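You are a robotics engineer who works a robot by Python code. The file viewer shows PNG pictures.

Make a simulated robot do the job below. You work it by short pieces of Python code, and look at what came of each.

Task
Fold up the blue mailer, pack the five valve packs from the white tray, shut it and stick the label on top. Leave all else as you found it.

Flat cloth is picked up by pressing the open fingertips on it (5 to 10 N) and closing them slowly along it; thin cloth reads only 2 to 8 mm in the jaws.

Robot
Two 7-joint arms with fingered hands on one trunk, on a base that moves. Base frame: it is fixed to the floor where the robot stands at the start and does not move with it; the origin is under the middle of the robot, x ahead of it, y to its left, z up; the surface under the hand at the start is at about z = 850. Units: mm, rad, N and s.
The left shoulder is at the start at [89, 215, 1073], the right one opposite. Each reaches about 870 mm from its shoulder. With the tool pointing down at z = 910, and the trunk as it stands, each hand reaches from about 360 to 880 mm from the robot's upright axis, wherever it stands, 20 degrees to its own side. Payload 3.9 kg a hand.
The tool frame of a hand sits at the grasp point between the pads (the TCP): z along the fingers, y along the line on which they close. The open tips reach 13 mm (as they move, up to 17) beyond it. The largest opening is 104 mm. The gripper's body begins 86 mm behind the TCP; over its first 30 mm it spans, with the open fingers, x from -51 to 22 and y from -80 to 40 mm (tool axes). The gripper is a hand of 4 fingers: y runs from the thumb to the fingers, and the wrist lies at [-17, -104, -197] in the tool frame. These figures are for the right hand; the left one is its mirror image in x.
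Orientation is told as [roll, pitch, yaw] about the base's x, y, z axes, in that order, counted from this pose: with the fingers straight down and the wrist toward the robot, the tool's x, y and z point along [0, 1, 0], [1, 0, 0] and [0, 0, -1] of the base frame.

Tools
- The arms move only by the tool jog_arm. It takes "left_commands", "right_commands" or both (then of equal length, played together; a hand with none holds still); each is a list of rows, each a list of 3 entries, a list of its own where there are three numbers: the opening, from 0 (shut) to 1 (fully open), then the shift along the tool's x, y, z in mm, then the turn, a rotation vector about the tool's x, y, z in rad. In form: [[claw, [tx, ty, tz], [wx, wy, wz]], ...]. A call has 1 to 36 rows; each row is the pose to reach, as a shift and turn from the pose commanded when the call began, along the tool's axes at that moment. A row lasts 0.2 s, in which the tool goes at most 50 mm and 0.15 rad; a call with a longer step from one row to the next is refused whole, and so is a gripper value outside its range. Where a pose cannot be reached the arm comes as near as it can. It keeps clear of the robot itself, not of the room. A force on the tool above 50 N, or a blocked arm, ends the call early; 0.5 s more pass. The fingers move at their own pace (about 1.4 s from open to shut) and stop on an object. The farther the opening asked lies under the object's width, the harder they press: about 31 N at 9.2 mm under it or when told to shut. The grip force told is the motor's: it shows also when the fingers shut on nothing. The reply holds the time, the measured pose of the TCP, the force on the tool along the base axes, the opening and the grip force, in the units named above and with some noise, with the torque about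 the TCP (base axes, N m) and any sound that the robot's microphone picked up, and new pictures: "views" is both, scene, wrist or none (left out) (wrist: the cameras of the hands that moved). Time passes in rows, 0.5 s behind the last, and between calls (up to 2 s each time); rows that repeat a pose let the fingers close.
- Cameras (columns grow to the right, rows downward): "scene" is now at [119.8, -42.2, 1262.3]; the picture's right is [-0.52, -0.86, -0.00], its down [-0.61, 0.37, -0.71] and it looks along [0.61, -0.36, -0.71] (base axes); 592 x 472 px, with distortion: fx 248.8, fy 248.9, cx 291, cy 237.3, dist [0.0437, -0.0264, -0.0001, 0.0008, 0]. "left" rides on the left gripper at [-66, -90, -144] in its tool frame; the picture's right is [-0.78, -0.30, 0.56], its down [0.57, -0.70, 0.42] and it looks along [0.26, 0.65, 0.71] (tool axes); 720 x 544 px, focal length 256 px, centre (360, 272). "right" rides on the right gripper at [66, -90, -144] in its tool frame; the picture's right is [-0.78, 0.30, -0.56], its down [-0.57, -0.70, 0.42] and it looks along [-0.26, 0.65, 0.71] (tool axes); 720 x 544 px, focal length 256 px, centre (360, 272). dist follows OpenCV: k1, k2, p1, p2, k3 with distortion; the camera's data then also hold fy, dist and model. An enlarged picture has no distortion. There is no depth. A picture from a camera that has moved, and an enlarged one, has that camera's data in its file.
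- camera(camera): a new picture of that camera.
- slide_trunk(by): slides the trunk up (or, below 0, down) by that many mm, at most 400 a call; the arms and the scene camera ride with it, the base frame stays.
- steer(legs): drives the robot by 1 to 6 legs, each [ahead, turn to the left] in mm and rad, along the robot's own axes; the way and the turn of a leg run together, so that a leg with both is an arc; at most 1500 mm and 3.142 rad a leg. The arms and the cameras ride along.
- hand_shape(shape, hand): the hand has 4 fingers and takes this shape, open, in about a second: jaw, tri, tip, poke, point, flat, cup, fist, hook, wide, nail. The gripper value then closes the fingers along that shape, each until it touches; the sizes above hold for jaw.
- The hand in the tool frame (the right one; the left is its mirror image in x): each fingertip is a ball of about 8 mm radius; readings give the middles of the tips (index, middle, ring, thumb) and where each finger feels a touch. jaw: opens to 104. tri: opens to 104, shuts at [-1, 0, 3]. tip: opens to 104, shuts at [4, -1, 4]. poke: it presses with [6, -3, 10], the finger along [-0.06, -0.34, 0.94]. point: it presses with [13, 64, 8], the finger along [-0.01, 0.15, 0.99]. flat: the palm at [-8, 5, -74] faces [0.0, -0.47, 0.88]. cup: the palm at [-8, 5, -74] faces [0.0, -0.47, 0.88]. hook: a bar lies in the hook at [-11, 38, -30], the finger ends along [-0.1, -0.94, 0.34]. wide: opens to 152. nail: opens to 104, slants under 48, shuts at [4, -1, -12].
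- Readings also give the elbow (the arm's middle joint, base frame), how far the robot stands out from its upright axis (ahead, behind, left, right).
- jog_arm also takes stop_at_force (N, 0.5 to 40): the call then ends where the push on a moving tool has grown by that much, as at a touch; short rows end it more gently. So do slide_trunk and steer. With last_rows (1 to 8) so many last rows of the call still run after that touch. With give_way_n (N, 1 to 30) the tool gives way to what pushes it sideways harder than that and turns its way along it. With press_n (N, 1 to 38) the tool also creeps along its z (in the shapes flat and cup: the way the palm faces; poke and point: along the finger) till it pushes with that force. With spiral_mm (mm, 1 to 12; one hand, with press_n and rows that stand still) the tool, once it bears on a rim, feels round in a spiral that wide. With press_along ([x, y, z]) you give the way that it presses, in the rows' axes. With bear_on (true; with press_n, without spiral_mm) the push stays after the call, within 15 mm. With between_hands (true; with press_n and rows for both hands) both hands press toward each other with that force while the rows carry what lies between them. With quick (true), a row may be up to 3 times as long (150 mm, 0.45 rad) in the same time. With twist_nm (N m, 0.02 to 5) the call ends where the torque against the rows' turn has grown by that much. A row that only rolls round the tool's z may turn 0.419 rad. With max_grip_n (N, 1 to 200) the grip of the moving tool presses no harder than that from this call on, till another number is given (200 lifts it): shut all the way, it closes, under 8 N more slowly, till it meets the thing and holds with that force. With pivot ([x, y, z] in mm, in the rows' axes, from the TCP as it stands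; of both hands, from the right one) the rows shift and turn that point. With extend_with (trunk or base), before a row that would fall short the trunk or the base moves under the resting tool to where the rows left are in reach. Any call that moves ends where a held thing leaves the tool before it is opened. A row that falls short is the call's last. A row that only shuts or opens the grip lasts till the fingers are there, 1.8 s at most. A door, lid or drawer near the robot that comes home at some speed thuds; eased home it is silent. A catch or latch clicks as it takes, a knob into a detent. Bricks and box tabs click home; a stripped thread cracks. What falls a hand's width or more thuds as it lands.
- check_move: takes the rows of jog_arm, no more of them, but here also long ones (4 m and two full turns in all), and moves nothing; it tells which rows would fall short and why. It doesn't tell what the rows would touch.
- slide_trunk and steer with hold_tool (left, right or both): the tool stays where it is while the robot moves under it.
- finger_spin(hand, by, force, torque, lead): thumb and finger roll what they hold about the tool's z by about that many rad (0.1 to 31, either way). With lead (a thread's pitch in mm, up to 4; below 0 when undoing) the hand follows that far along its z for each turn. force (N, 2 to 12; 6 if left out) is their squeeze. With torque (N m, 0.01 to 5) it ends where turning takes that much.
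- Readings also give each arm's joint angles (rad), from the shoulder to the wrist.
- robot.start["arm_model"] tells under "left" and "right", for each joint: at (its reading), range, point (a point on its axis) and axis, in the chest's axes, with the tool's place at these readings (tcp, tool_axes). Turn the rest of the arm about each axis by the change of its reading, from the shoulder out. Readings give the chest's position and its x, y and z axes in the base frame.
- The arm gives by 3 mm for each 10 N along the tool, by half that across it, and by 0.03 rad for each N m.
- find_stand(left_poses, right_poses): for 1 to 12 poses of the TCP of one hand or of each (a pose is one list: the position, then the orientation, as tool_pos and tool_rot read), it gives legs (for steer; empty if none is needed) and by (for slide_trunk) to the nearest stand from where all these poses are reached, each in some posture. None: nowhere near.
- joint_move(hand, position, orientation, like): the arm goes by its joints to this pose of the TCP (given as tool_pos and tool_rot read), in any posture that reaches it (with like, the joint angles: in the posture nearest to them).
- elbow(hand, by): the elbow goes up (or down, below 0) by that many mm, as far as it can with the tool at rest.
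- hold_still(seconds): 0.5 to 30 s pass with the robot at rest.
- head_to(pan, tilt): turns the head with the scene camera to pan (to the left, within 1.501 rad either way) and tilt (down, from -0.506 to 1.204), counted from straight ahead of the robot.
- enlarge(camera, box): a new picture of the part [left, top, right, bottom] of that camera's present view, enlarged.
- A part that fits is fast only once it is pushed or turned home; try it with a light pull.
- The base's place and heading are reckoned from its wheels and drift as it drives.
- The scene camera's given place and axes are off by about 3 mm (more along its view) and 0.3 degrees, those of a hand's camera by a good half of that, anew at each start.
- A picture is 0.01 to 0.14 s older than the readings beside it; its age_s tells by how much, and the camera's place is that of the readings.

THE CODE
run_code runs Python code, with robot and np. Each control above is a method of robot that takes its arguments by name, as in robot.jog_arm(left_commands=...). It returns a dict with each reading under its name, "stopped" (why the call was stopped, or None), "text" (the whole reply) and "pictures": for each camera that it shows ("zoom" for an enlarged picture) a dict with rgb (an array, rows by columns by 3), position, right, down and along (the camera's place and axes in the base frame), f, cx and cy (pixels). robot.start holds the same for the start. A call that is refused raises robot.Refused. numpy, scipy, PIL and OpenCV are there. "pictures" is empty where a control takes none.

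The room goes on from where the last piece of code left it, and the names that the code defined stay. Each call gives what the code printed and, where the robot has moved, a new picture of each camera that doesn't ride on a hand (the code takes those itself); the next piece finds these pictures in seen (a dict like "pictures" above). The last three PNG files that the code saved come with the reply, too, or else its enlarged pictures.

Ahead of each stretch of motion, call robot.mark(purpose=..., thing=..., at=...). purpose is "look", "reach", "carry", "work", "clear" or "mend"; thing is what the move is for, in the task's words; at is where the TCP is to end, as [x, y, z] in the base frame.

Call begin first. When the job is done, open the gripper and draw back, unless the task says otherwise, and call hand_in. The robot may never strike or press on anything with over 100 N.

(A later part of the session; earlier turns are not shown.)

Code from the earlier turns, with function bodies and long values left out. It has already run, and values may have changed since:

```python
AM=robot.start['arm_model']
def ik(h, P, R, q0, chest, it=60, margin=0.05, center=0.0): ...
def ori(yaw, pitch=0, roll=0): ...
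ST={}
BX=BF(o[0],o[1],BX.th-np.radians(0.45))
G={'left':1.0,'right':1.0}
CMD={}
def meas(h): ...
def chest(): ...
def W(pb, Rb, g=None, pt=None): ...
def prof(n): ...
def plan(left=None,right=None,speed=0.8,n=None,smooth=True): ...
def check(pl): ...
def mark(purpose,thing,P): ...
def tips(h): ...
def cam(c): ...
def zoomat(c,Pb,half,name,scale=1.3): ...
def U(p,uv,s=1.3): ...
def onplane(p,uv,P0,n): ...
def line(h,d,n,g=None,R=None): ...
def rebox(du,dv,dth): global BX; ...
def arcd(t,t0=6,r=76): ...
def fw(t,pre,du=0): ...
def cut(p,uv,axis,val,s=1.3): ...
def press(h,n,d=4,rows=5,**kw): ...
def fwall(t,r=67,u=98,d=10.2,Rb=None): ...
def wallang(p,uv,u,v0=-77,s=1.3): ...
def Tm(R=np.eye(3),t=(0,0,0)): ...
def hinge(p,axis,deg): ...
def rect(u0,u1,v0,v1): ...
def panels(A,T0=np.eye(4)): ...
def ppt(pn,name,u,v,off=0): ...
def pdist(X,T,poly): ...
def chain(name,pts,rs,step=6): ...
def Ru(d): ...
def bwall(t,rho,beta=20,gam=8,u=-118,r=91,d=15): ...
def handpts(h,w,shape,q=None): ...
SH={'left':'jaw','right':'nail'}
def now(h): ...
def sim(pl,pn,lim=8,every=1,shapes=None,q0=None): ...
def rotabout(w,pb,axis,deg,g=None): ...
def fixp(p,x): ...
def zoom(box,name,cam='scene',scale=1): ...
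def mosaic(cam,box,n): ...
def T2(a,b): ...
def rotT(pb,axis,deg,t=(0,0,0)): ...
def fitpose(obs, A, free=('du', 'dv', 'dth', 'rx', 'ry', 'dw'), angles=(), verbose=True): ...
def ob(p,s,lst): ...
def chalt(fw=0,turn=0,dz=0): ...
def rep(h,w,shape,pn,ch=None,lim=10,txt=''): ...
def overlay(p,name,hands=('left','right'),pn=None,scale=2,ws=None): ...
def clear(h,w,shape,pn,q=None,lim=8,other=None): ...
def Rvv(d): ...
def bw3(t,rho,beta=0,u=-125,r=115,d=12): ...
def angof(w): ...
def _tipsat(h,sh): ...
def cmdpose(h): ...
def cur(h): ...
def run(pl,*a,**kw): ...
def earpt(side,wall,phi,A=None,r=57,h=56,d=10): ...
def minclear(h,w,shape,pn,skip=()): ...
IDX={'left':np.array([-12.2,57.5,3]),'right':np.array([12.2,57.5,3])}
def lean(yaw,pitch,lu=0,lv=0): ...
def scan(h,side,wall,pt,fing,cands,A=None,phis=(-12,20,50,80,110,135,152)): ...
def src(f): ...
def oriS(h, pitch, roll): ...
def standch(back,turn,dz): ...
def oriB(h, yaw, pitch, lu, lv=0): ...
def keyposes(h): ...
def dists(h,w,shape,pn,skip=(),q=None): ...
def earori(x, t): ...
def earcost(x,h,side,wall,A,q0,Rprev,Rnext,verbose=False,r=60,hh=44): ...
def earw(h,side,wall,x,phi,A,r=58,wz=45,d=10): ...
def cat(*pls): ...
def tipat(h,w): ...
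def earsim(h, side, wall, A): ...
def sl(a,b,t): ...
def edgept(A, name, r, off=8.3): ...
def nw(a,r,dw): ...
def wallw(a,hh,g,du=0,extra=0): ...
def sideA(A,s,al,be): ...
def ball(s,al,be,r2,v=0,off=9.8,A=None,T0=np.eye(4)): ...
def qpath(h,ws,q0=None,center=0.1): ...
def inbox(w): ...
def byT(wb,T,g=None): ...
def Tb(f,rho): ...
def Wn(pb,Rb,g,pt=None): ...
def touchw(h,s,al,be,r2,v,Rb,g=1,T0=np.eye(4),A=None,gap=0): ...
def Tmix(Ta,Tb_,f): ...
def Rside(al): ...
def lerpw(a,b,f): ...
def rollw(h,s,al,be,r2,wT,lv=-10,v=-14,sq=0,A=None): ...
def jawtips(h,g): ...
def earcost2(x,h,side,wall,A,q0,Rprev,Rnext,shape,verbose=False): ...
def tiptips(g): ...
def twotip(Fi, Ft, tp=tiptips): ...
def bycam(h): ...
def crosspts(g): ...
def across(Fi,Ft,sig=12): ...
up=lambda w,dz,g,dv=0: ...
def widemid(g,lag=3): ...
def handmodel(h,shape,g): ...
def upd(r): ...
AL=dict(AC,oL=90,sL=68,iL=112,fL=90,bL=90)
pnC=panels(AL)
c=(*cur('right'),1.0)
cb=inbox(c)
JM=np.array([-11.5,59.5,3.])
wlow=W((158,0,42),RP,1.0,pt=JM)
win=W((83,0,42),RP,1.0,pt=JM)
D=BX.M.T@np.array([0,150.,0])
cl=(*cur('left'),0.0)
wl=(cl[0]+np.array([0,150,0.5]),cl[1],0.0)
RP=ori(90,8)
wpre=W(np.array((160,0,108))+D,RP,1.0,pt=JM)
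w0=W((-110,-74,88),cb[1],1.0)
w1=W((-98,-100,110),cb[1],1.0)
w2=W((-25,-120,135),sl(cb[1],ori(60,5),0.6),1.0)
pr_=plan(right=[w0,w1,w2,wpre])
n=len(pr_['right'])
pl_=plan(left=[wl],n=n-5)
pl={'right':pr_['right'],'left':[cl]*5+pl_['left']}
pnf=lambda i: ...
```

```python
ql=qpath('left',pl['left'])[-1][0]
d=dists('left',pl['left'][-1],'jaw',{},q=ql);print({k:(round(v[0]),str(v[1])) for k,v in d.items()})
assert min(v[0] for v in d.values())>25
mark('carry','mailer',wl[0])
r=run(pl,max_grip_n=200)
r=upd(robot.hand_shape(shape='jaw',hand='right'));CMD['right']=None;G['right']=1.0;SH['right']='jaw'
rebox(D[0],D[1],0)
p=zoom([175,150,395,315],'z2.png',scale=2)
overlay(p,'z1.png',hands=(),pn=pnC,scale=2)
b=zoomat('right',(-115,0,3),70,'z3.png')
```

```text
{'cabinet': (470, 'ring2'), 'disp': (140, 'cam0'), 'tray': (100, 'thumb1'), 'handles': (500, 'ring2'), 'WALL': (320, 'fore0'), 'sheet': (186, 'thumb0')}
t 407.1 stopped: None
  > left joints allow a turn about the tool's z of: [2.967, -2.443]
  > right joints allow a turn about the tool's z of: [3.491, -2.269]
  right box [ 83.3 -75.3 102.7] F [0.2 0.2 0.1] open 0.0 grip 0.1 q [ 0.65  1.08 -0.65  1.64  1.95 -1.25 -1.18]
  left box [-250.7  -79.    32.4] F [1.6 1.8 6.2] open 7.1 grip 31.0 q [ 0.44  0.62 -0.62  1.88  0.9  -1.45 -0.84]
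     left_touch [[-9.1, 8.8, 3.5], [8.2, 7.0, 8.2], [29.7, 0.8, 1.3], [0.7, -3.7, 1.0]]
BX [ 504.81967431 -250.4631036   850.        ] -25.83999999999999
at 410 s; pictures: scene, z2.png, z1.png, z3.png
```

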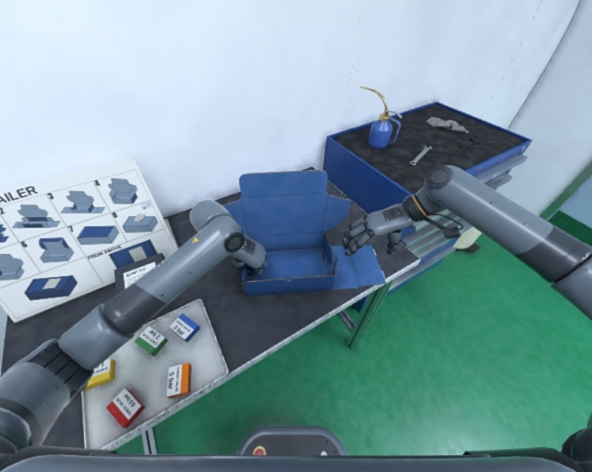

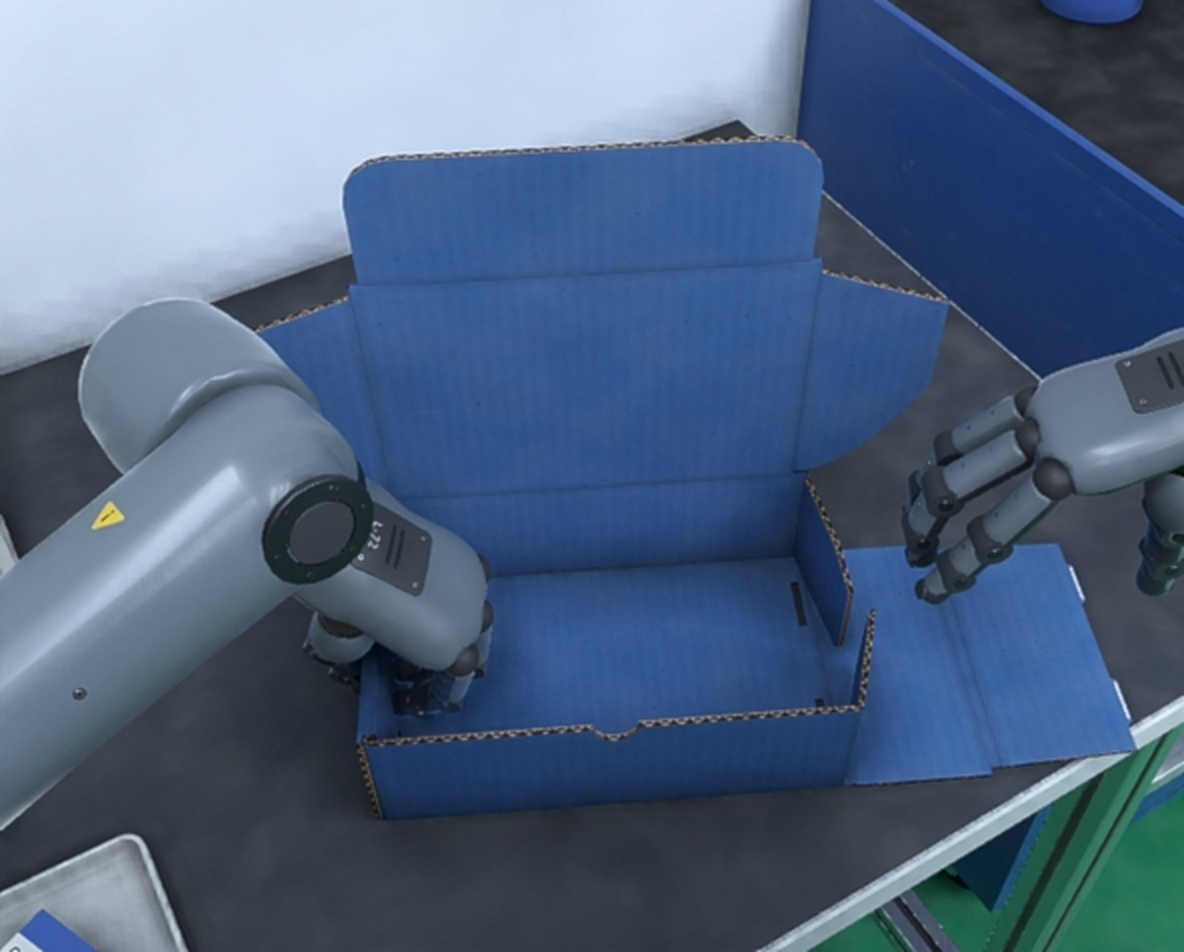

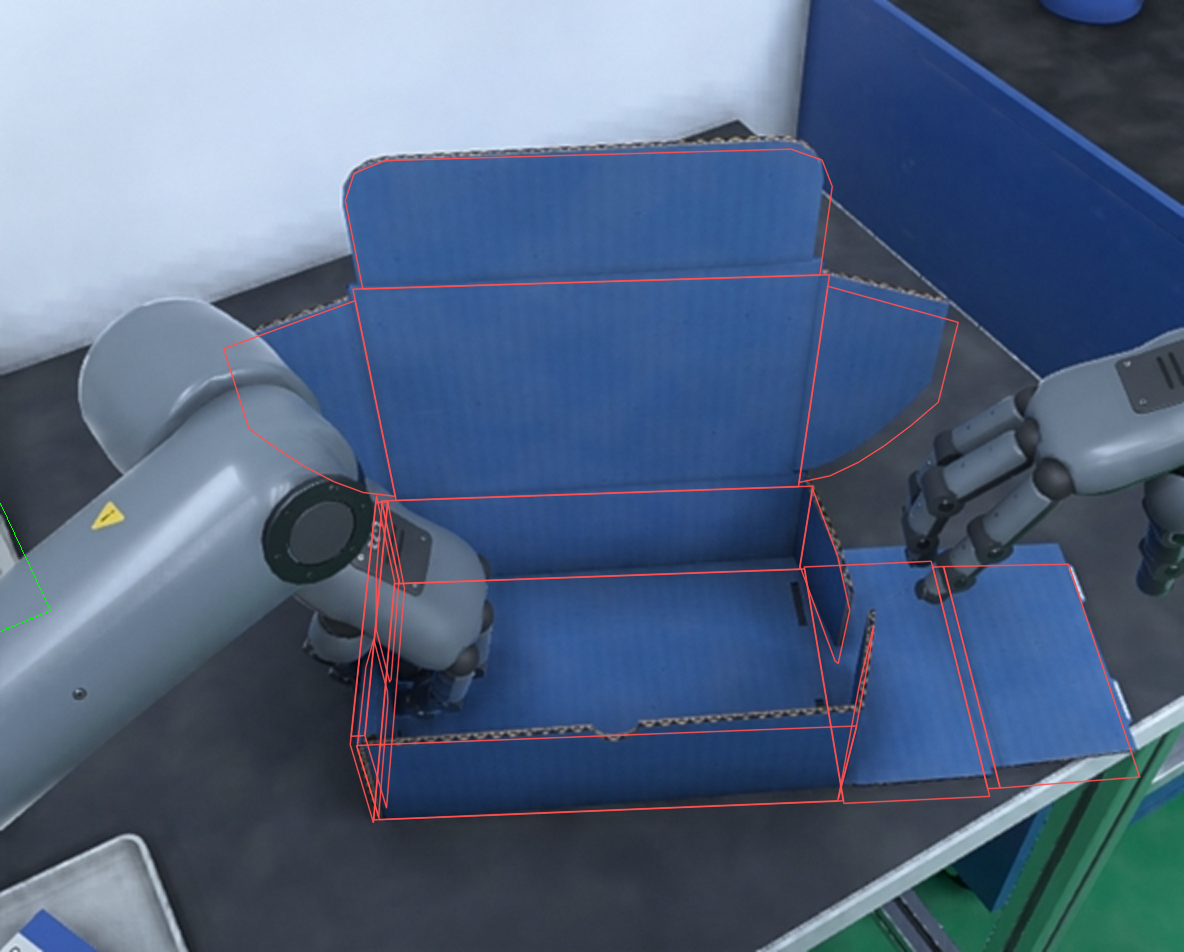

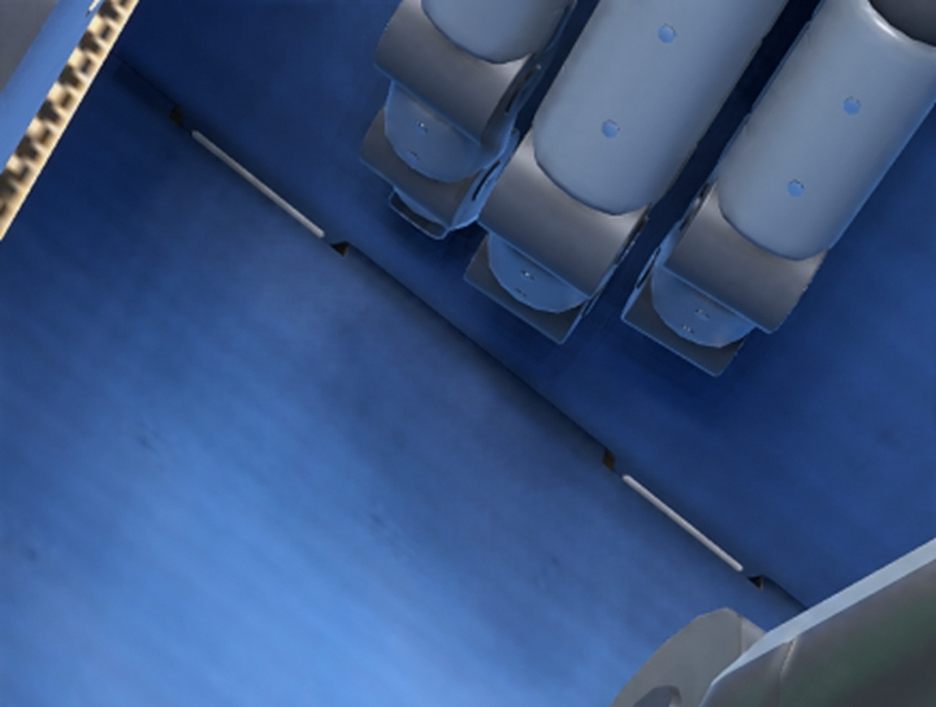

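```python
obs=ob(p,2,[((1136,749),'iR',(278,-71.5),0),((1060,545),'iR',(278,71.5),0),((992,773),'oR',(197.5,-78.5),0),((846,784),'oR',(121.5,-78.5),0),
 ((861,708),'front',(118.5,-153),0),((592,728),'front',(-10.5,-153),0),((640,724),'front',(10.5,-153),0),((366,742),'front',(-118.5,-153),0),((380,818),'oL',(-121.5,-78.5),0),((795,556),'base',(117,75.5),1.5),((822,259),'lid',(110.5,304),0),((350,286),'lid',(-110.5,304),0),
 ((872,610),'fR',(191,-135),0),((850,590),'bR',(191,135),0),((807,476),'back',(118.5,153),0)])
res,pn=fitpose(obs,AL,free=('du','dv','dth','ry','dw'),angles=('front','back','lid','fR','bR','oR'))
res2,pn=fitpose(obs,AL,free=('du','dv','dth'),angles=('front','back','lid','fR','bR','oR'))
a=zoomat('right',(-115,-41,3),28,'z1.png')
b=zoomat('right',(-115,41,3),28,'z2.png')
zoomat('left',(-118,-80,76),20,'z3.png')
```

```text
{'du': 1.92, 'dv': 6.94, 'dth': 1.82, 'ry': -0.24, 'dw': -2.03, 'front': 87.73, 'back': 91.18, 'lid': -0.32, 'fR': 72.67, 'bR': 79.37, 'oR': 0.89} res [ 0.5  0.7 -0.3 -0.7 -0.7  0.3  0.9  0.5 -0.2  0.3  0.6 -0.5 -1.4  0.
 -0.1  0.3  1.2  0.  -1.1  0.3 -0.2  0.5  0.4 -0.4  0.1 -0.6  0.3  1.3
  0.2 -2.2]
{'du': 1.49, 'dv': 5.68, 'dth': 1.96, 'front': 87.73, 'back': 91.34, 'lid': -0.16, 'fR': 72.79, 'bR': 79.45, 'oR': 0.88} res [ 0.6  0.7 -0.6 -0.8 -0.5  0.4  1.   0.6  0.2  0.3  0.6 -0.5 -1.3 -0.
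 -0.5  0.3  0.5  0.2 -1.5  0.1  0.6  0.5  0.2 -0.6  0.1 -0.8  0.3  1.5
  0.2 -2.3]
at 415 s; pictures: z1.png, z2.png, z3.png
```

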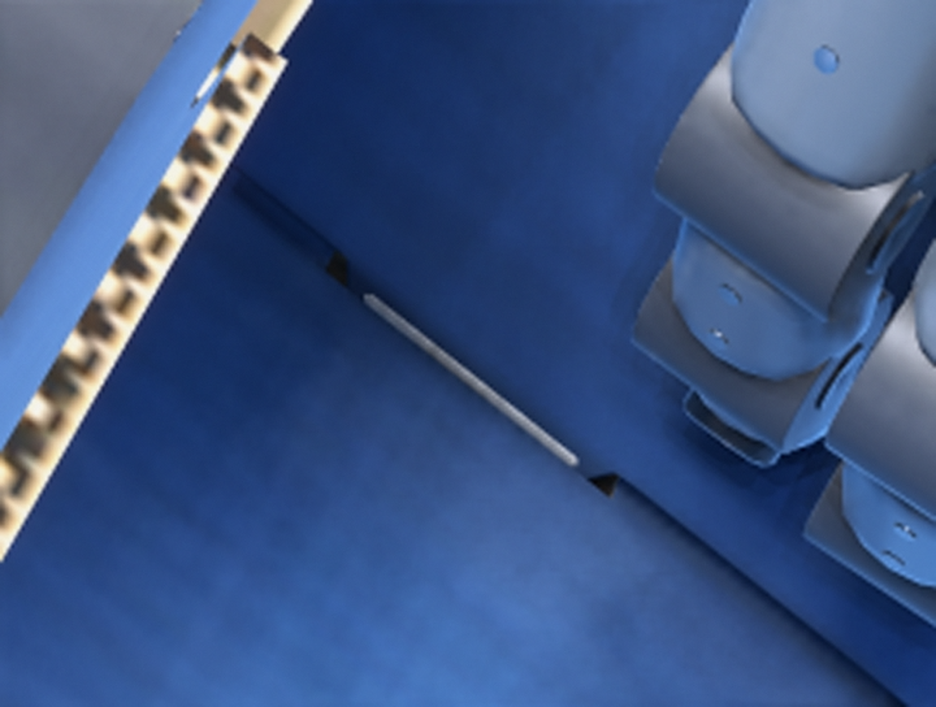

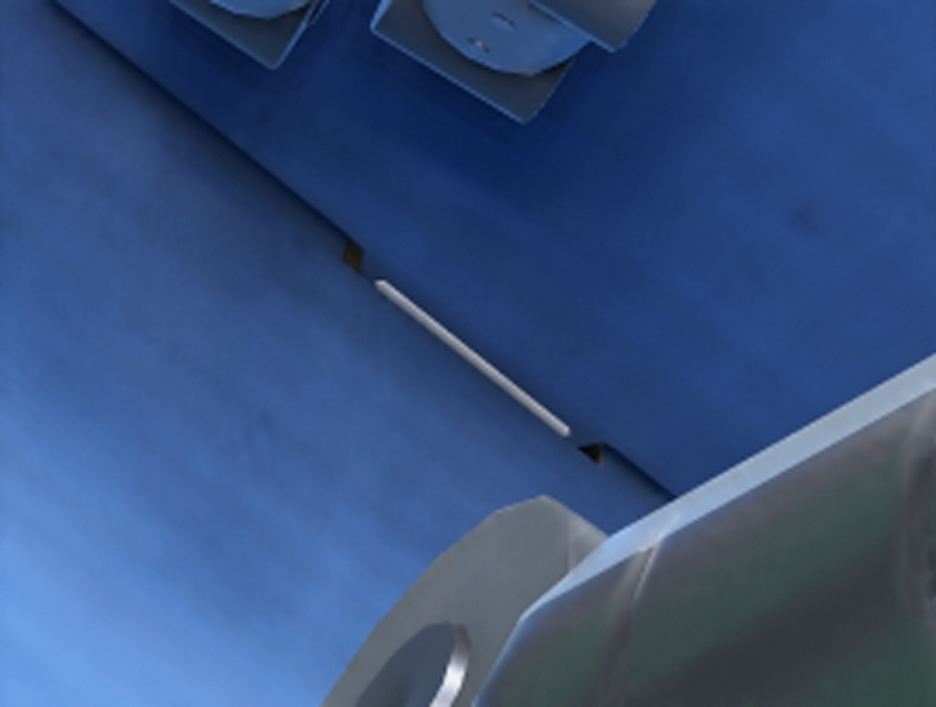

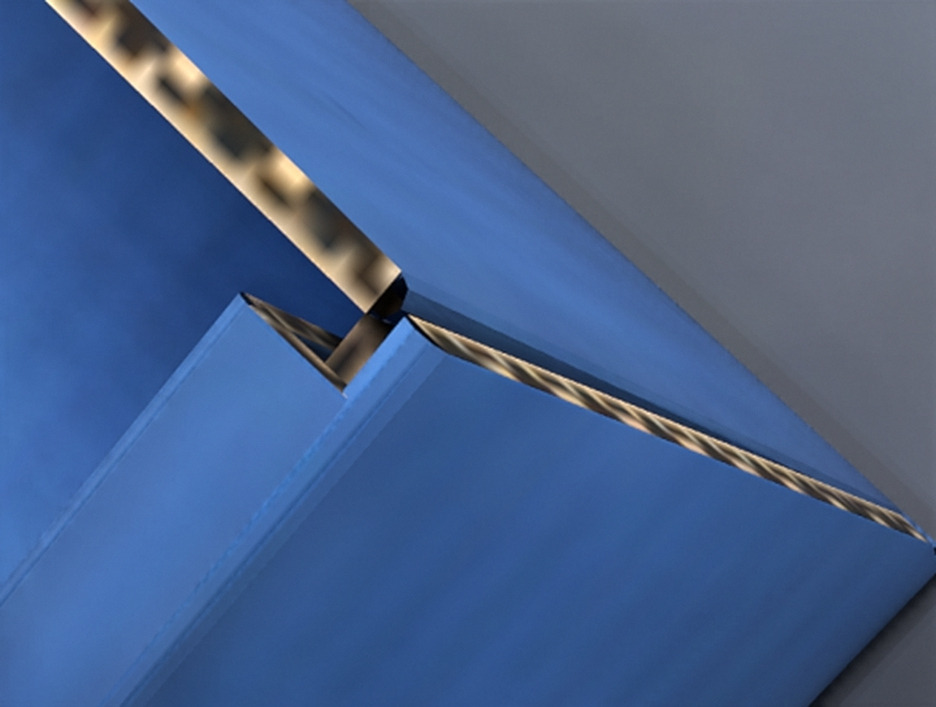

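```python
rebox(res2['du'],res2['dv'],res2['dth'])
for k in ('front','back','lid','fR','bR','oR'): AL[k]=float(res2[k])
pnC=panels(AL)
print(tips('right').round(1))
RP=ori(90,9)
w1=W((157,0,62),RP,1.0,pt=JM)
w2=W((135,0,41),RP,1.0,pt=JM)
win=W((81,0,41),RP,1.0,pt=JM)
wout=W((136,0,42),RP,1.0,pt=JM)
plA=plan(right=[w1,w2,win],speed=0.45)
sim(plA,panels(dict(AL,fR=140,bR=140)),lim=8)
for w in plA['right']: print(BX.inv(w[0]+w[1]@JM).round(0),clear('right',w,'jaw',{k:pnC[k] for k in('fR','bR')},lim=3))
```

```text
BX [ 509.28232712 -254.27980767  850.        ] -23.879999999999992
[[158.9 -33.3 108.4]
 [158.5 -10.1 107.3]
 [165.2  13.3 107.8]
 [273.  -25.2  91.9]]
8 r bR/ring:6  [ 0.62  0.79 -0.66  1.54  1.71 -1.23 -1.17]
[157.  -9. 103.] 
[157.  -5.  90.] 
[157.  -1.  71.] 
[152.   0.  52.] 
[136.   0.  41.] fR/index0:-8 fR/index1:-6 bR/ring:-2 bR/middle0:-2 fR/middle0:-1 fR/middle1:-1 bR/middle1:-0
[116.  -0.  41.] bR/ring:-7 fR/index1:-1 bR/middle0:1 bR/middle1:1 fR/index0:3
[98. -0. 41.] 
[87. -0. 41.] 
[81. -0. 41.]
at 417 s; pictures: scene
```

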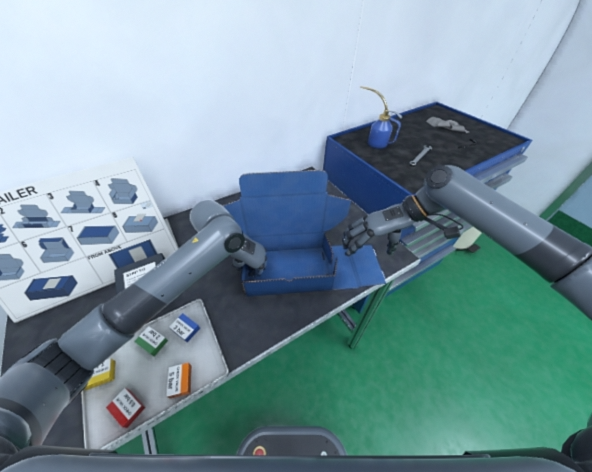

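```python
def planfrom(h,start,wps,**kw):
    old=(CMD.get(h),G[h]);CMD[h]=(start[0],start[1]);G[h]=start[2]
    try: return plan(**{h:wps},**kw)
    finally: CMD[h],G[h]=old
wout=W((140,0,43),RP,1.0,pt=JM)
plB=planfrom('right',plA['right'][-1],[wout],n=8)
mark('work','mailer right ears',win[0])
r=run(cat(plA,plB))
p=zoom([175,150,395,315],'z2.png',scale=2)
pr=cam('right');overlay(pr,'r.png',hands=(),pn=panels(dict(AL,fR=88,bR=88)),scale=1.6)
```

```text
t 421.6 stopped: None
  > right joints allow a turn about the tool's z of: [3.665, -2.094]
  left box [-118.1  -15.4   32.1] F [1.9 0.9 5.4] open 7.9 grip 31.0 q [ 0.44  0.62 -0.62  1.88  0.9  -1.45 -0.85]
     left_touch [[-8.6, 8.3, 3.3], [8.4, 6.7, 9.6], [28.7, 1.2, 0.7], [1.7, -3.4, 0.6]]
  right box [201.9 -11.   35.5] F [ 0.7 -0.3 -0.7] open 96.1 grip 0.1 q [ 0.66  0.93 -0.73  1.47  1.89 -1.23 -1.31]
at 423 s; pictures: scene, z2.png, r.png
```

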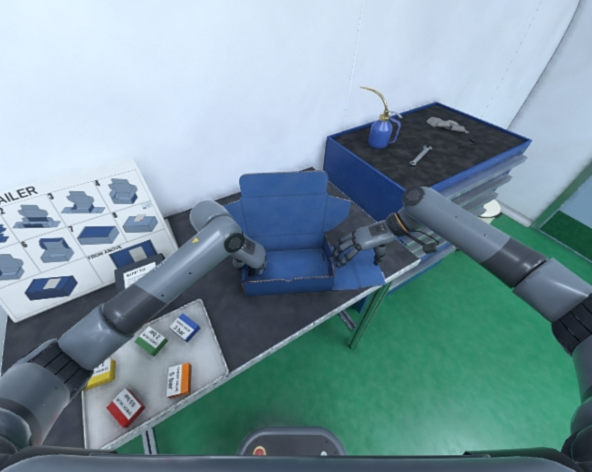

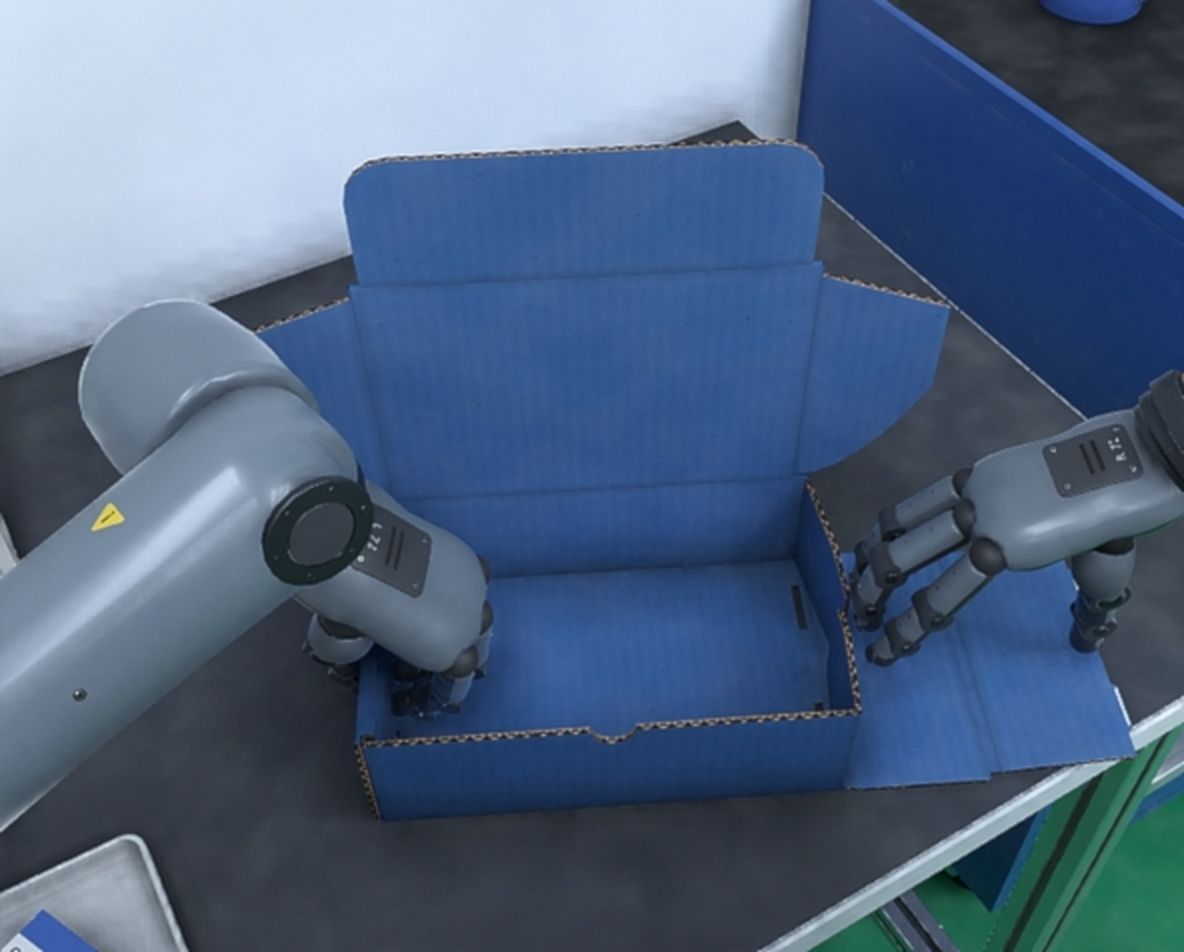

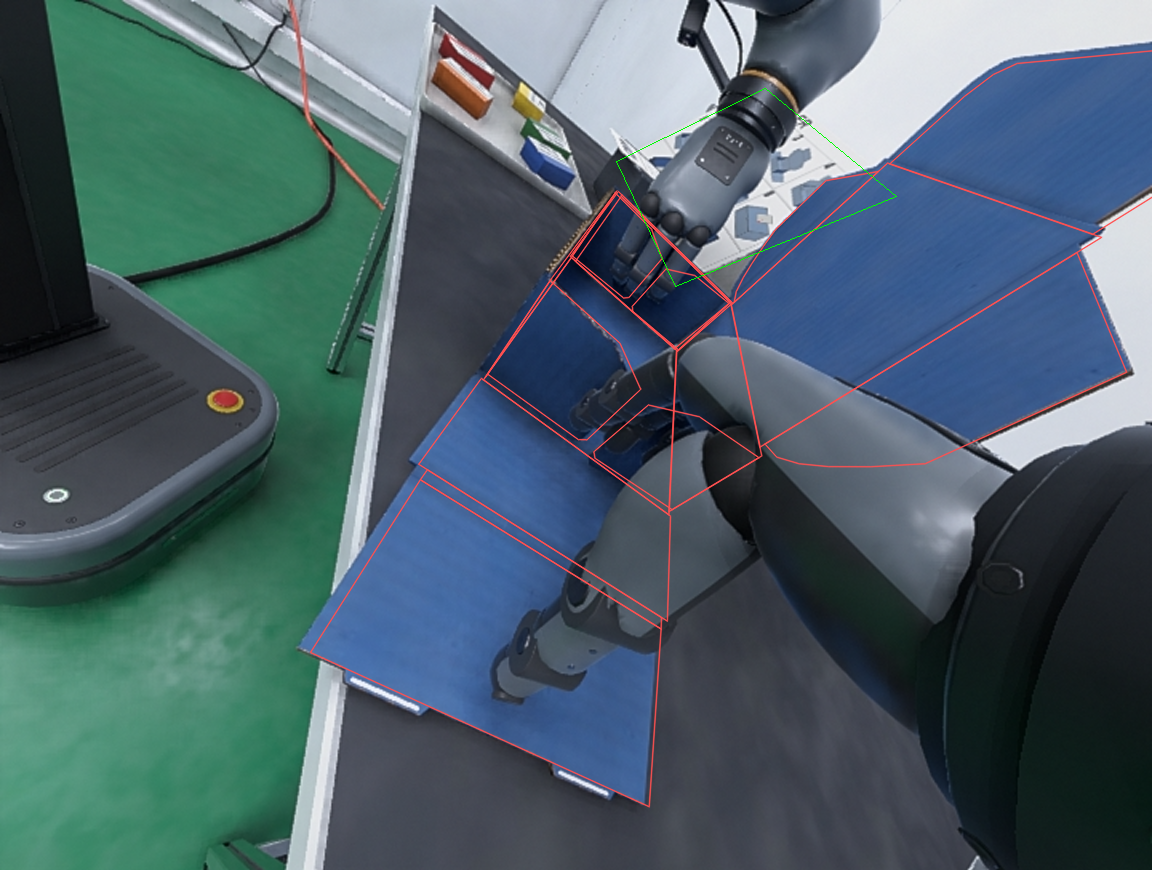

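```python
pz=zoom([300,225,370,305],'z1.png',scale=2)
overlay(pz,'z3.png',hands=(),pn=panels(dict(AL,fR=88,bR=88)),scale=2)
```

```text
at 425 s; pictures: z1.png, z3.png
```

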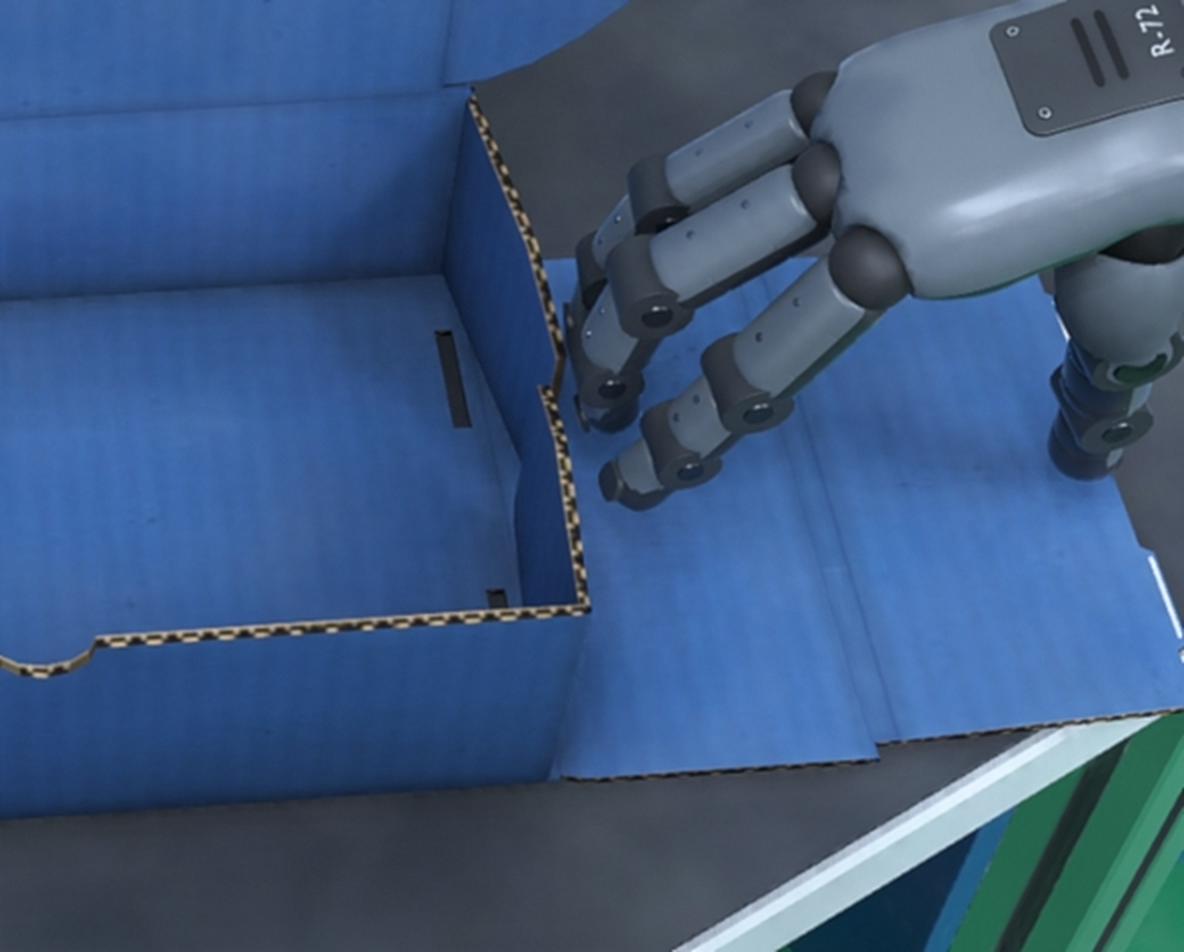

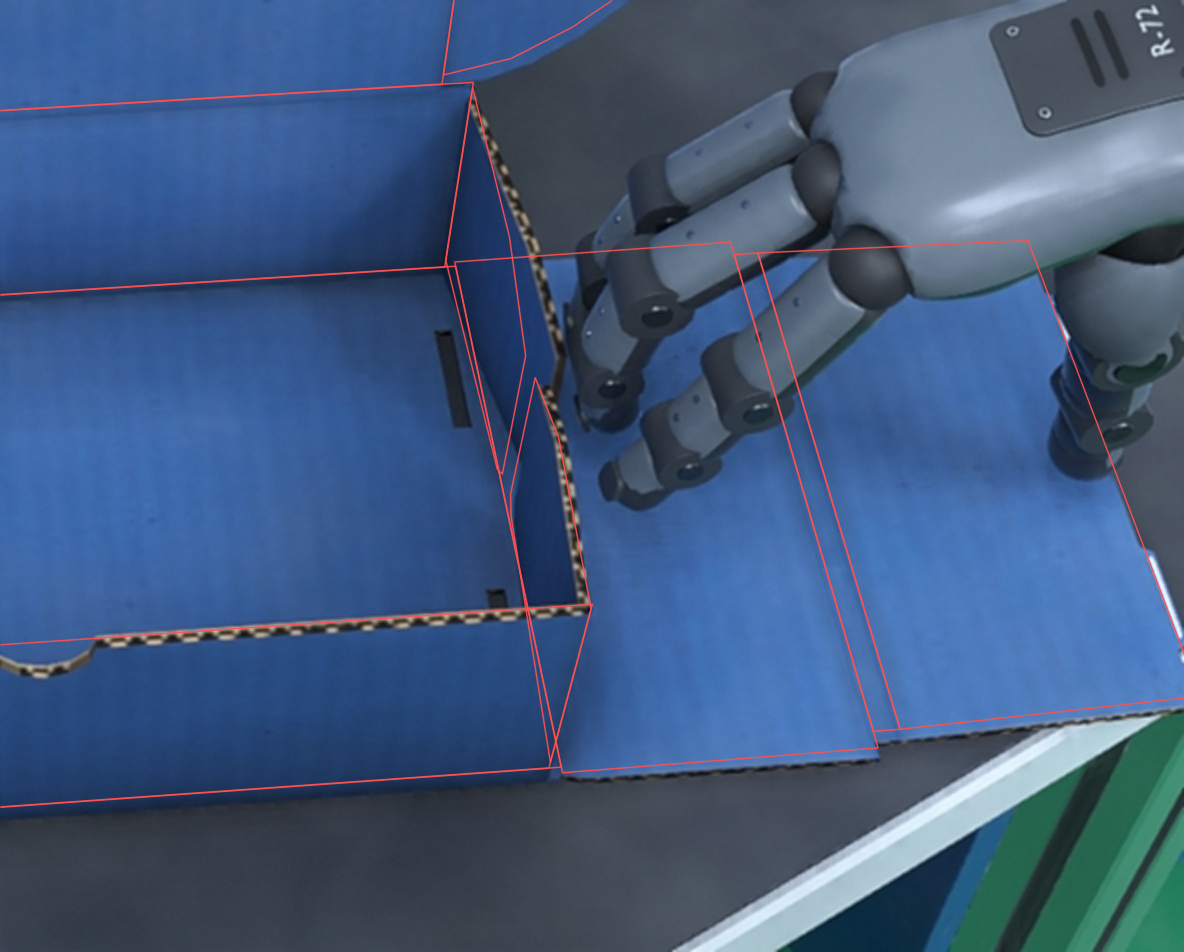

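```python
obs=ob(pz,2,[((878,760),'oR',(197.5,-78.5),0),((562,777),'oR',(121.5,-78.5),0),((587,608),'front',(118.5,-153),0),((96,640),'front',(10.5,-153),0),((443,274),'base',(117,75.5),1.5),((473,90),'back',(118.5,153),0),
  ((545,387),'fR',(191,-135),0),((560,355),'bR',(191,135),0)])
res,pn=fitpose(obs,AL,free=('du','dv'),angles=('fR','bR'))
rebox(res['du'],res['dv'],0)
AL.update(fR=float(res['fR']),bR=float(res['bR']));pnC=panels(AL)
def ringpt(g):
    nm,p_,r_=handmodel('right','jaw',g);return p_[list(nm).index('ring0')]
print(ringpt(0.45),ringpt(1))
RQ=lean(86,14,0,-10)
g=0.45
w1=W((143,53,50),RQ,g,pt=ringpt(g))
w2=W((100,55,50),RQ,g,pt=ringpt(g))
w3=W((60,57,50),RQ,g,pt=ringpt(g))
w4=W((95,54,50),RQ,g,pt=ringpt(g))
w5=W((138,52,52),RQ,g,pt=ringpt(g))
plA=plan(right=[w1,w2,w3],speed=0.5)
plB=planfrom('right',plA['right'][-1],[w4,w5],n=10)
pl=cat(plA,plB)
def earpn(i):
    w=pl['right'][i];nm,X,r_=handpts('right',w,'jaw');Xb=BX.inv(X)
    k=np.array([a[:4] in('ring','midd','inde') for a in nm])
    for ph in np.arange(175,AL['bR']-1,-1.):
        T,poly=panels(dict(AL,bR=ph))['bR']
        if (pdist(Xb,T,poly)-r_)[k].min()<0: ph+=1;break
    print(i,'ear',ph,end='; ')
    return panels(dict(AL,bR=ph))
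sim(pl,earpn,lim=6)
```

```text
{'du': -0.36, 'dv': -2.07, 'fR': 86.0, 'bR': 80.97} res [-0.  -1.3 -0.1  0.6  1.   0.8  0.2  1.2 -0.9 -0.2 -0.2 -0.6 -0.  -0.8
  0.1  0.3]
BX [ 507.53526488 -253.11264293  850.        ] -23.879999999999992
[-32.25   31.175   3.5  ] [-35.   59.5   3. ]
0 ear 80.0; 0 r bR/middle0:1 bR/middle1:4 bR/ring:5  
1 ear 80.0; 1 r bR/middle0:4  
2 ear 80.0; 3 ear 80.0; 4 ear 80.0; 5 ear 80.0; 6 ear 80.0; 6 r bR/index0:2 bR/index1:2  
7 ear 106.0; 7 r bR/ring:0 bR/middle0:5 bR/middle1:5  
8 ear 153.0; 8 r bR/ring:0  
9 ear 166.0; 9 r bR/ring:0  
10 ear 170.0; 10 r bR/ring:0  
11 ear 172.0; 11 r bR/ring:1  
12 ear 171.0; 12 r bR/ring:1  
13 ear 169.0; 13 r bR/ring:0  
14 ear 165.0; 14 r bR/ring:0  
15 ear 159.0; 15 r bR/ring:0  
16 ear 150.0; 16 r bR/ring:0  
17 ear 134.0; 17 r bR/ring:0  
18 ear 110.0; 18 r bR/ring:0 fR/index1:5 fR/index0:6 bR/middle0:6  
19 ear 92.0; 19 r bR/index0:0 bR/index1:0 bR/middle1:0 bR/middle0:1 bR/ring:1 fR/index1:5 fR/index0:5  
20 ear 88.0; 20 r bR/index0:1 bR/index1:1 bR/middle1:3 bR/middle0:3 bR/ring:5  
21 ear 85.0; 21 r bR/index0:1 bR/index1:1 bR/middle1:3 bR/middle0:3  [ 0.49  0.74 -0.45  1.53  1.66 -1.2  -1.33]
at 425 s; pictures: none, as the robot has not moved
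```

```python
print(np.round(AM['right']['range'],2))
AR=dict(AL,fR=87,bR=89,oR=0,lid=-6,dR=-6)
def TT(t): return rotT((-123,0,0),(0,1,0),-t)
q0=np.array([0.49,0.74,-0.45,1.53,1.66,-1.2,-1.33])
for tilt in (12,16,20):
  for o in ((20,-20,50),(35,-5,50),(50,10,45),(60,25,35),(70,40,25),(90,62,0)):
    Rb=ori(*o)
    w=touchw('right','R',0,0,62,-5,Rb,1,TT(tilt),AR)
    pn=panels(sideA(AR,'R',0,0),TT(tilt))
    qs=qpath('right',[lerpw(pl['right'][-1],w,f) for f in np.linspace(0,1,8)],q0)
    q,ep=qs[-1]
    X=BX.inv(w[0]+w[1]@IDX['right']);Xf=(np.linalg.inv(pn['iR'][0])@np.r_[X,1])[:3]
    print(tilt,o,round(ep,1),q.round(2),'ball',Xf.round(0),clear('right',w,'jaw',pn,q,5))
```

```text
[[-1.15  2.97]
 [-0.4   2.57]
 [-2.57  2.57]
 [ 0.03  2.51]
 [-2.86  2.86]
 [-2.01  2.01]
 [-3.    3.  ]]
12 (20, -20, 50) 0.0 [ 0.34  1.01 -0.32  1.5   1.83 -1.33  0.13] ball [267.  -7. -18.] iR/index0:-0 iR/index1:-0
12 (35, -5, 50) 0.0 [ 0.46  0.89 -0.32  1.2   1.93 -1.49 -0.38] ball [267.  -7. -19.] iR/index0:-0 iR/index1:-0
12 (50, 10, 45) 0.0 [ 0.7   0.75 -0.37  0.73  1.95 -1.7  -0.91] ball [267.  -6. -21.] iR/index1:-0 iR/index0:0
12 (60, 25, 35) 8.0 [ 0.91  0.58 -0.02  0.26  1.59 -1.87 -1.42] ball [267.  -6. -21.] iR/index0:-0 iR/index1:-0
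12 (70, 40, 25) 36.5 [ 0.66  0.54  0.2   0.63  1.66 -1.96 -1.47] ball [267.  -6. -19.] table/thumb0:-25 table/thumb1:-10 iR/index0:-0 iR/index1:-0
12 (90, 62, 0) 51.0 [ 0.56  0.51  0.35  0.66  1.85 -1.94 -1.73] ball [267.  -5. -14.] table/thumb0:-44 table/thumb1:-35 table/thumb2:-20 iR/index0:-0 iR/ring:-0 iR/middle0:0 iR/index1:1
16 (20, -20, 50) 0.0 [ 0.34  1.05 -0.3   1.57  1.86 -1.34  0.19] ball [267.  -7. -17.] iR/index0:-0 iR/index1:-0
16 (35, -5, 50) 0.0 [ 0.44  0.93 -0.3   1.29  1.96 -1.48 -0.3 ] ball [267.  -7. -18.] iR/index0:-0 iR/index1:-0
16 (50, 10, 45) 0.0 [ 0.64  0.81 -0.35  0.91  2.01 -1.68 -0.8 ] ball [267.  -6. -19.] iR/index0:-0 iR/index1:-0
16 (60, 25, 35) 0.1 [ 0.76  0.71 -0.29  0.61  1.97 -1.79 -1.23] ball [267.  -6. -20.] iR/index0:-0 iR/index1:-0
16 (70, 40, 25) 19.8 [ 0.77  0.6   0.03  0.5   1.8  -1.94 -1.5 ] ball [267.  -6. -17.] iR/index0:-0 iR/index1:-0 table/thumb0:4
16 (90, 62, 0) 28.2 [ 0.8   0.58  0.22  0.28  1.87 -1.96 -1.88] ball [266.  -5. -13.] table/thumb0:-16 table/thumb1:-7 iR/index0:-0 iR/middle0:-0 iR/ring:-0 iR/index1:2 iR/middle1:2
20 (20, -20, 50) 0.0 [ 0.35  1.09 -0.28  1.63  1.88 -1.34  0.25] ball [267.  -7. -15.] iR/index0:-0 iR/index1:-0
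20 (35, -5, 50) 0.0 [ 0.44  0.97 -0.28  1.38  1.98 -1.48 -0.23] ball [267.  -7. -17.] iR/index0:-0 iR/index1:-0
20 (50, 10, 45) 0.0 [ 0.61  0.86 -0.33  1.04  2.04 -1.66 -0.71] ball [267.  -6. -18.] iR/index0:-0 iR/index1:-0
20 (60, 25, 35) 0.0 [ 0.68  0.77 -0.28  0.84  2.05 -1.75 -1.1 ] ball [267.  -6. -18.] iR/index0:-0 iR/index1:-0
20 (70, 40, 25) 2.6 [ 0.88  0.6   0.01  0.37  1.78 -1.96 -1.53] ball [267.  -6. -16.] iR/index0:-0 iR/index1:-0
20 (90, 62, 0) 23.8 [ 0.68  0.52  0.24  0.58  1.94 -1.96 -1.7 ] ball [266.  -5. -12.] iR/index0:-0 iR/middle0:-0 iR/ring:-0 iR/index1:2 iR/middle1:2
at 425 s; pictures: none, as the robot has not moved
```

```python
RS2=ori(35,-5,50);TILT=15
RQ=lean(86,14,0,-10);g=0.45
# ear stroke
w1=W((143,53,50),RQ,g,pt=ringpt(g));w2=W((100,55,50),RQ,g,pt=ringpt(g));w3=W((61,56,50),RQ,g,pt=ringpt(g))
w4=W((95,54,50),RQ,g,pt=ringpt(g));w5=W((140,52,54),RQ,g,pt=ringpt(g))
plA=plan(right=[w1,w2,w3],speed=0.5)
plB=planfrom('right',plA['right'][-1],[w4,w5],n=9)
# nudge of the dust flap
RQ2=lean(80,10,0,-15)
n1=W((163,45,130),RQ2,0.6,pt=ringpt(0.6));n2=W((165,60,165),RQ2,0.7,pt=ringpt(0.7));n3=W((166,86,166),RQ2,0.8,pt=ringpt(0.8))
plC=planfrom('right',plB['right'][-1],[n1,n2,n3],speed=0.7)
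sim(plC,panels(dict(AL,bR=89)),lim=6,q0={'right':q0})
print('nudged',clear('right',n3,'jaw',panels(dict(AL,lid=-8,dR=-10)),lim=8))
wu=touchw('right','R',0,0,62,-2,RS2,1,TT(TILT),AR,gap=4)
Xu=BX.inv(wu[0]+wu[1]@IDX['right']);print(Xu)
o1=W((215,50,165),sl(RQ2,RS2,0.25),1,pt=ringpt(1))
o2=W(Xu+np.array([48,0,25]),sl(RQ2,RS2,0.85),1,pt=IDX['right'])
o3=W(Xu+np.array([32,0,-4]),RS2,1,pt=IDX['right'])
plD=planfrom('right',plC['right'][-1],[o1,o2,o3]);n=len(plD['right'])
cl=(*cur('left'),0.0)
lt=[rotabout(up(cl,-3*min(1,f*4),0.0),(-123,0,0),(0,1,0),-TILT*f) for f in prof(n)[0]]
plD['left']=lt;fr=prof(n)[0]
qq=qpath('right',plC['right'],q0)[-1][0]
sim({'right':plD['right']},lambda i:panels(sideA(AR,'R',0,0),TT(TILT*fr[i])),lim=10,q0={'right':qq})
print([ (round(e,1)) for q,e in qpath('left',lt)],qpath('left',lt)[-1][0].round(2))
d=dists('left',lt[-1],'jaw',{},q=qpath('left',lt)[-1][0]);print({k:(round(v[0]),str(v[1])) for k,v in d.items()})
d=dists('right',o3,'jaw',{},q=qpath('right',plD['right'],qq)[-1][0]);print({k:(round(v[0]),str(v[1])) for k,v in d.items()})
```

```text
4 r dR/ring:1  
5 r dR/ring:-10  
6 r dR/ring:-7 dR/middle0:-3 dR/middle1:1 dR/middle2:5  [ 0.54  0.89 -0.35  1.68  1.66 -1.2  -1.13]
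nudged dR/ring:-1
[259.76329024  -3.69486925  78.65881893]
0 r dR/ring:-2  
13 r   [ 0.52  0.92 -0.32  1.1   1.96 -1.55 -0.42]
[np.float64(0.0), np.float64(0.0), np.float64(0.0), np.float64(0.0), np.float64(0.0), np.float64(0.0), np.float64(0.0), np.float64(0.0), np.float64(0.0), np.float64(0.0), np.float64(0.0), np.float64(0.0), np.float64(0.0), np.float64(0.0)] [ 0.53  0.97 -0.81  1.92  1.34 -0.98 -0.9 ]
{'cabinet': (496, 'ring2'), 'disp': (94, 'cam0'), 'tray': (81, 'thumb1'), 'handles': (526, 'ring2'), 'WALL': (291, 'fore0'), 'sheet': (170, 'thumb1')}
{'cabinet': (110, 'palm0'), 'disp': (577, 'index0'), 'tray': (495, 'fore3'), 'handles': (103, 'palm0'), 'WALL': (536, 'ring1'), 'sheet': (594, 'index0')}
at 425 s; pictures: none, as the robot has not moved
```

```python
mark('work','mailer back-right ear',w3[0])
r=run(cat(plA,plB),quiet=True)
mark('work','mailer right dust flap',n3[0])
r=run(plC)
p=zoom([175,150,395,315],'z2.png',scale=2)
overlay(p,'z1.png',hands=(),pn=panels(dict(AL,bR=89,lid=-6,dR=-8)),scale=2)
```

```text
t 431.5 stopped: None
  > right joints allow a turn about the tool's z of: [2.967, -2.443]
  left box [-116.4  -13.4   33.8] F [0.9 0.5 4.9] open 8.2 grip 30.9 q [ 0.44  0.62 -0.62  1.88  0.9  -1.45 -0.84]
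     left_touch [[-8.9, 7.6, 3.6], [8.2, 6.0, 8.6], [29.3, 1.0, 0.4], [0.4, -3.8, 1.0]]
  right box [209.3  46.5 149. ] F [ 1.  -1.3 -0.4] open 84.4 grip 0.0 q [ 0.66  1.08 -0.58  1.69  1.86 -1.03 -1.17]
     right_touch [None, None, [-38.1, 52.9, 8.7], None]
at 431 s; pictures: scene, z2.png, z1.png
```

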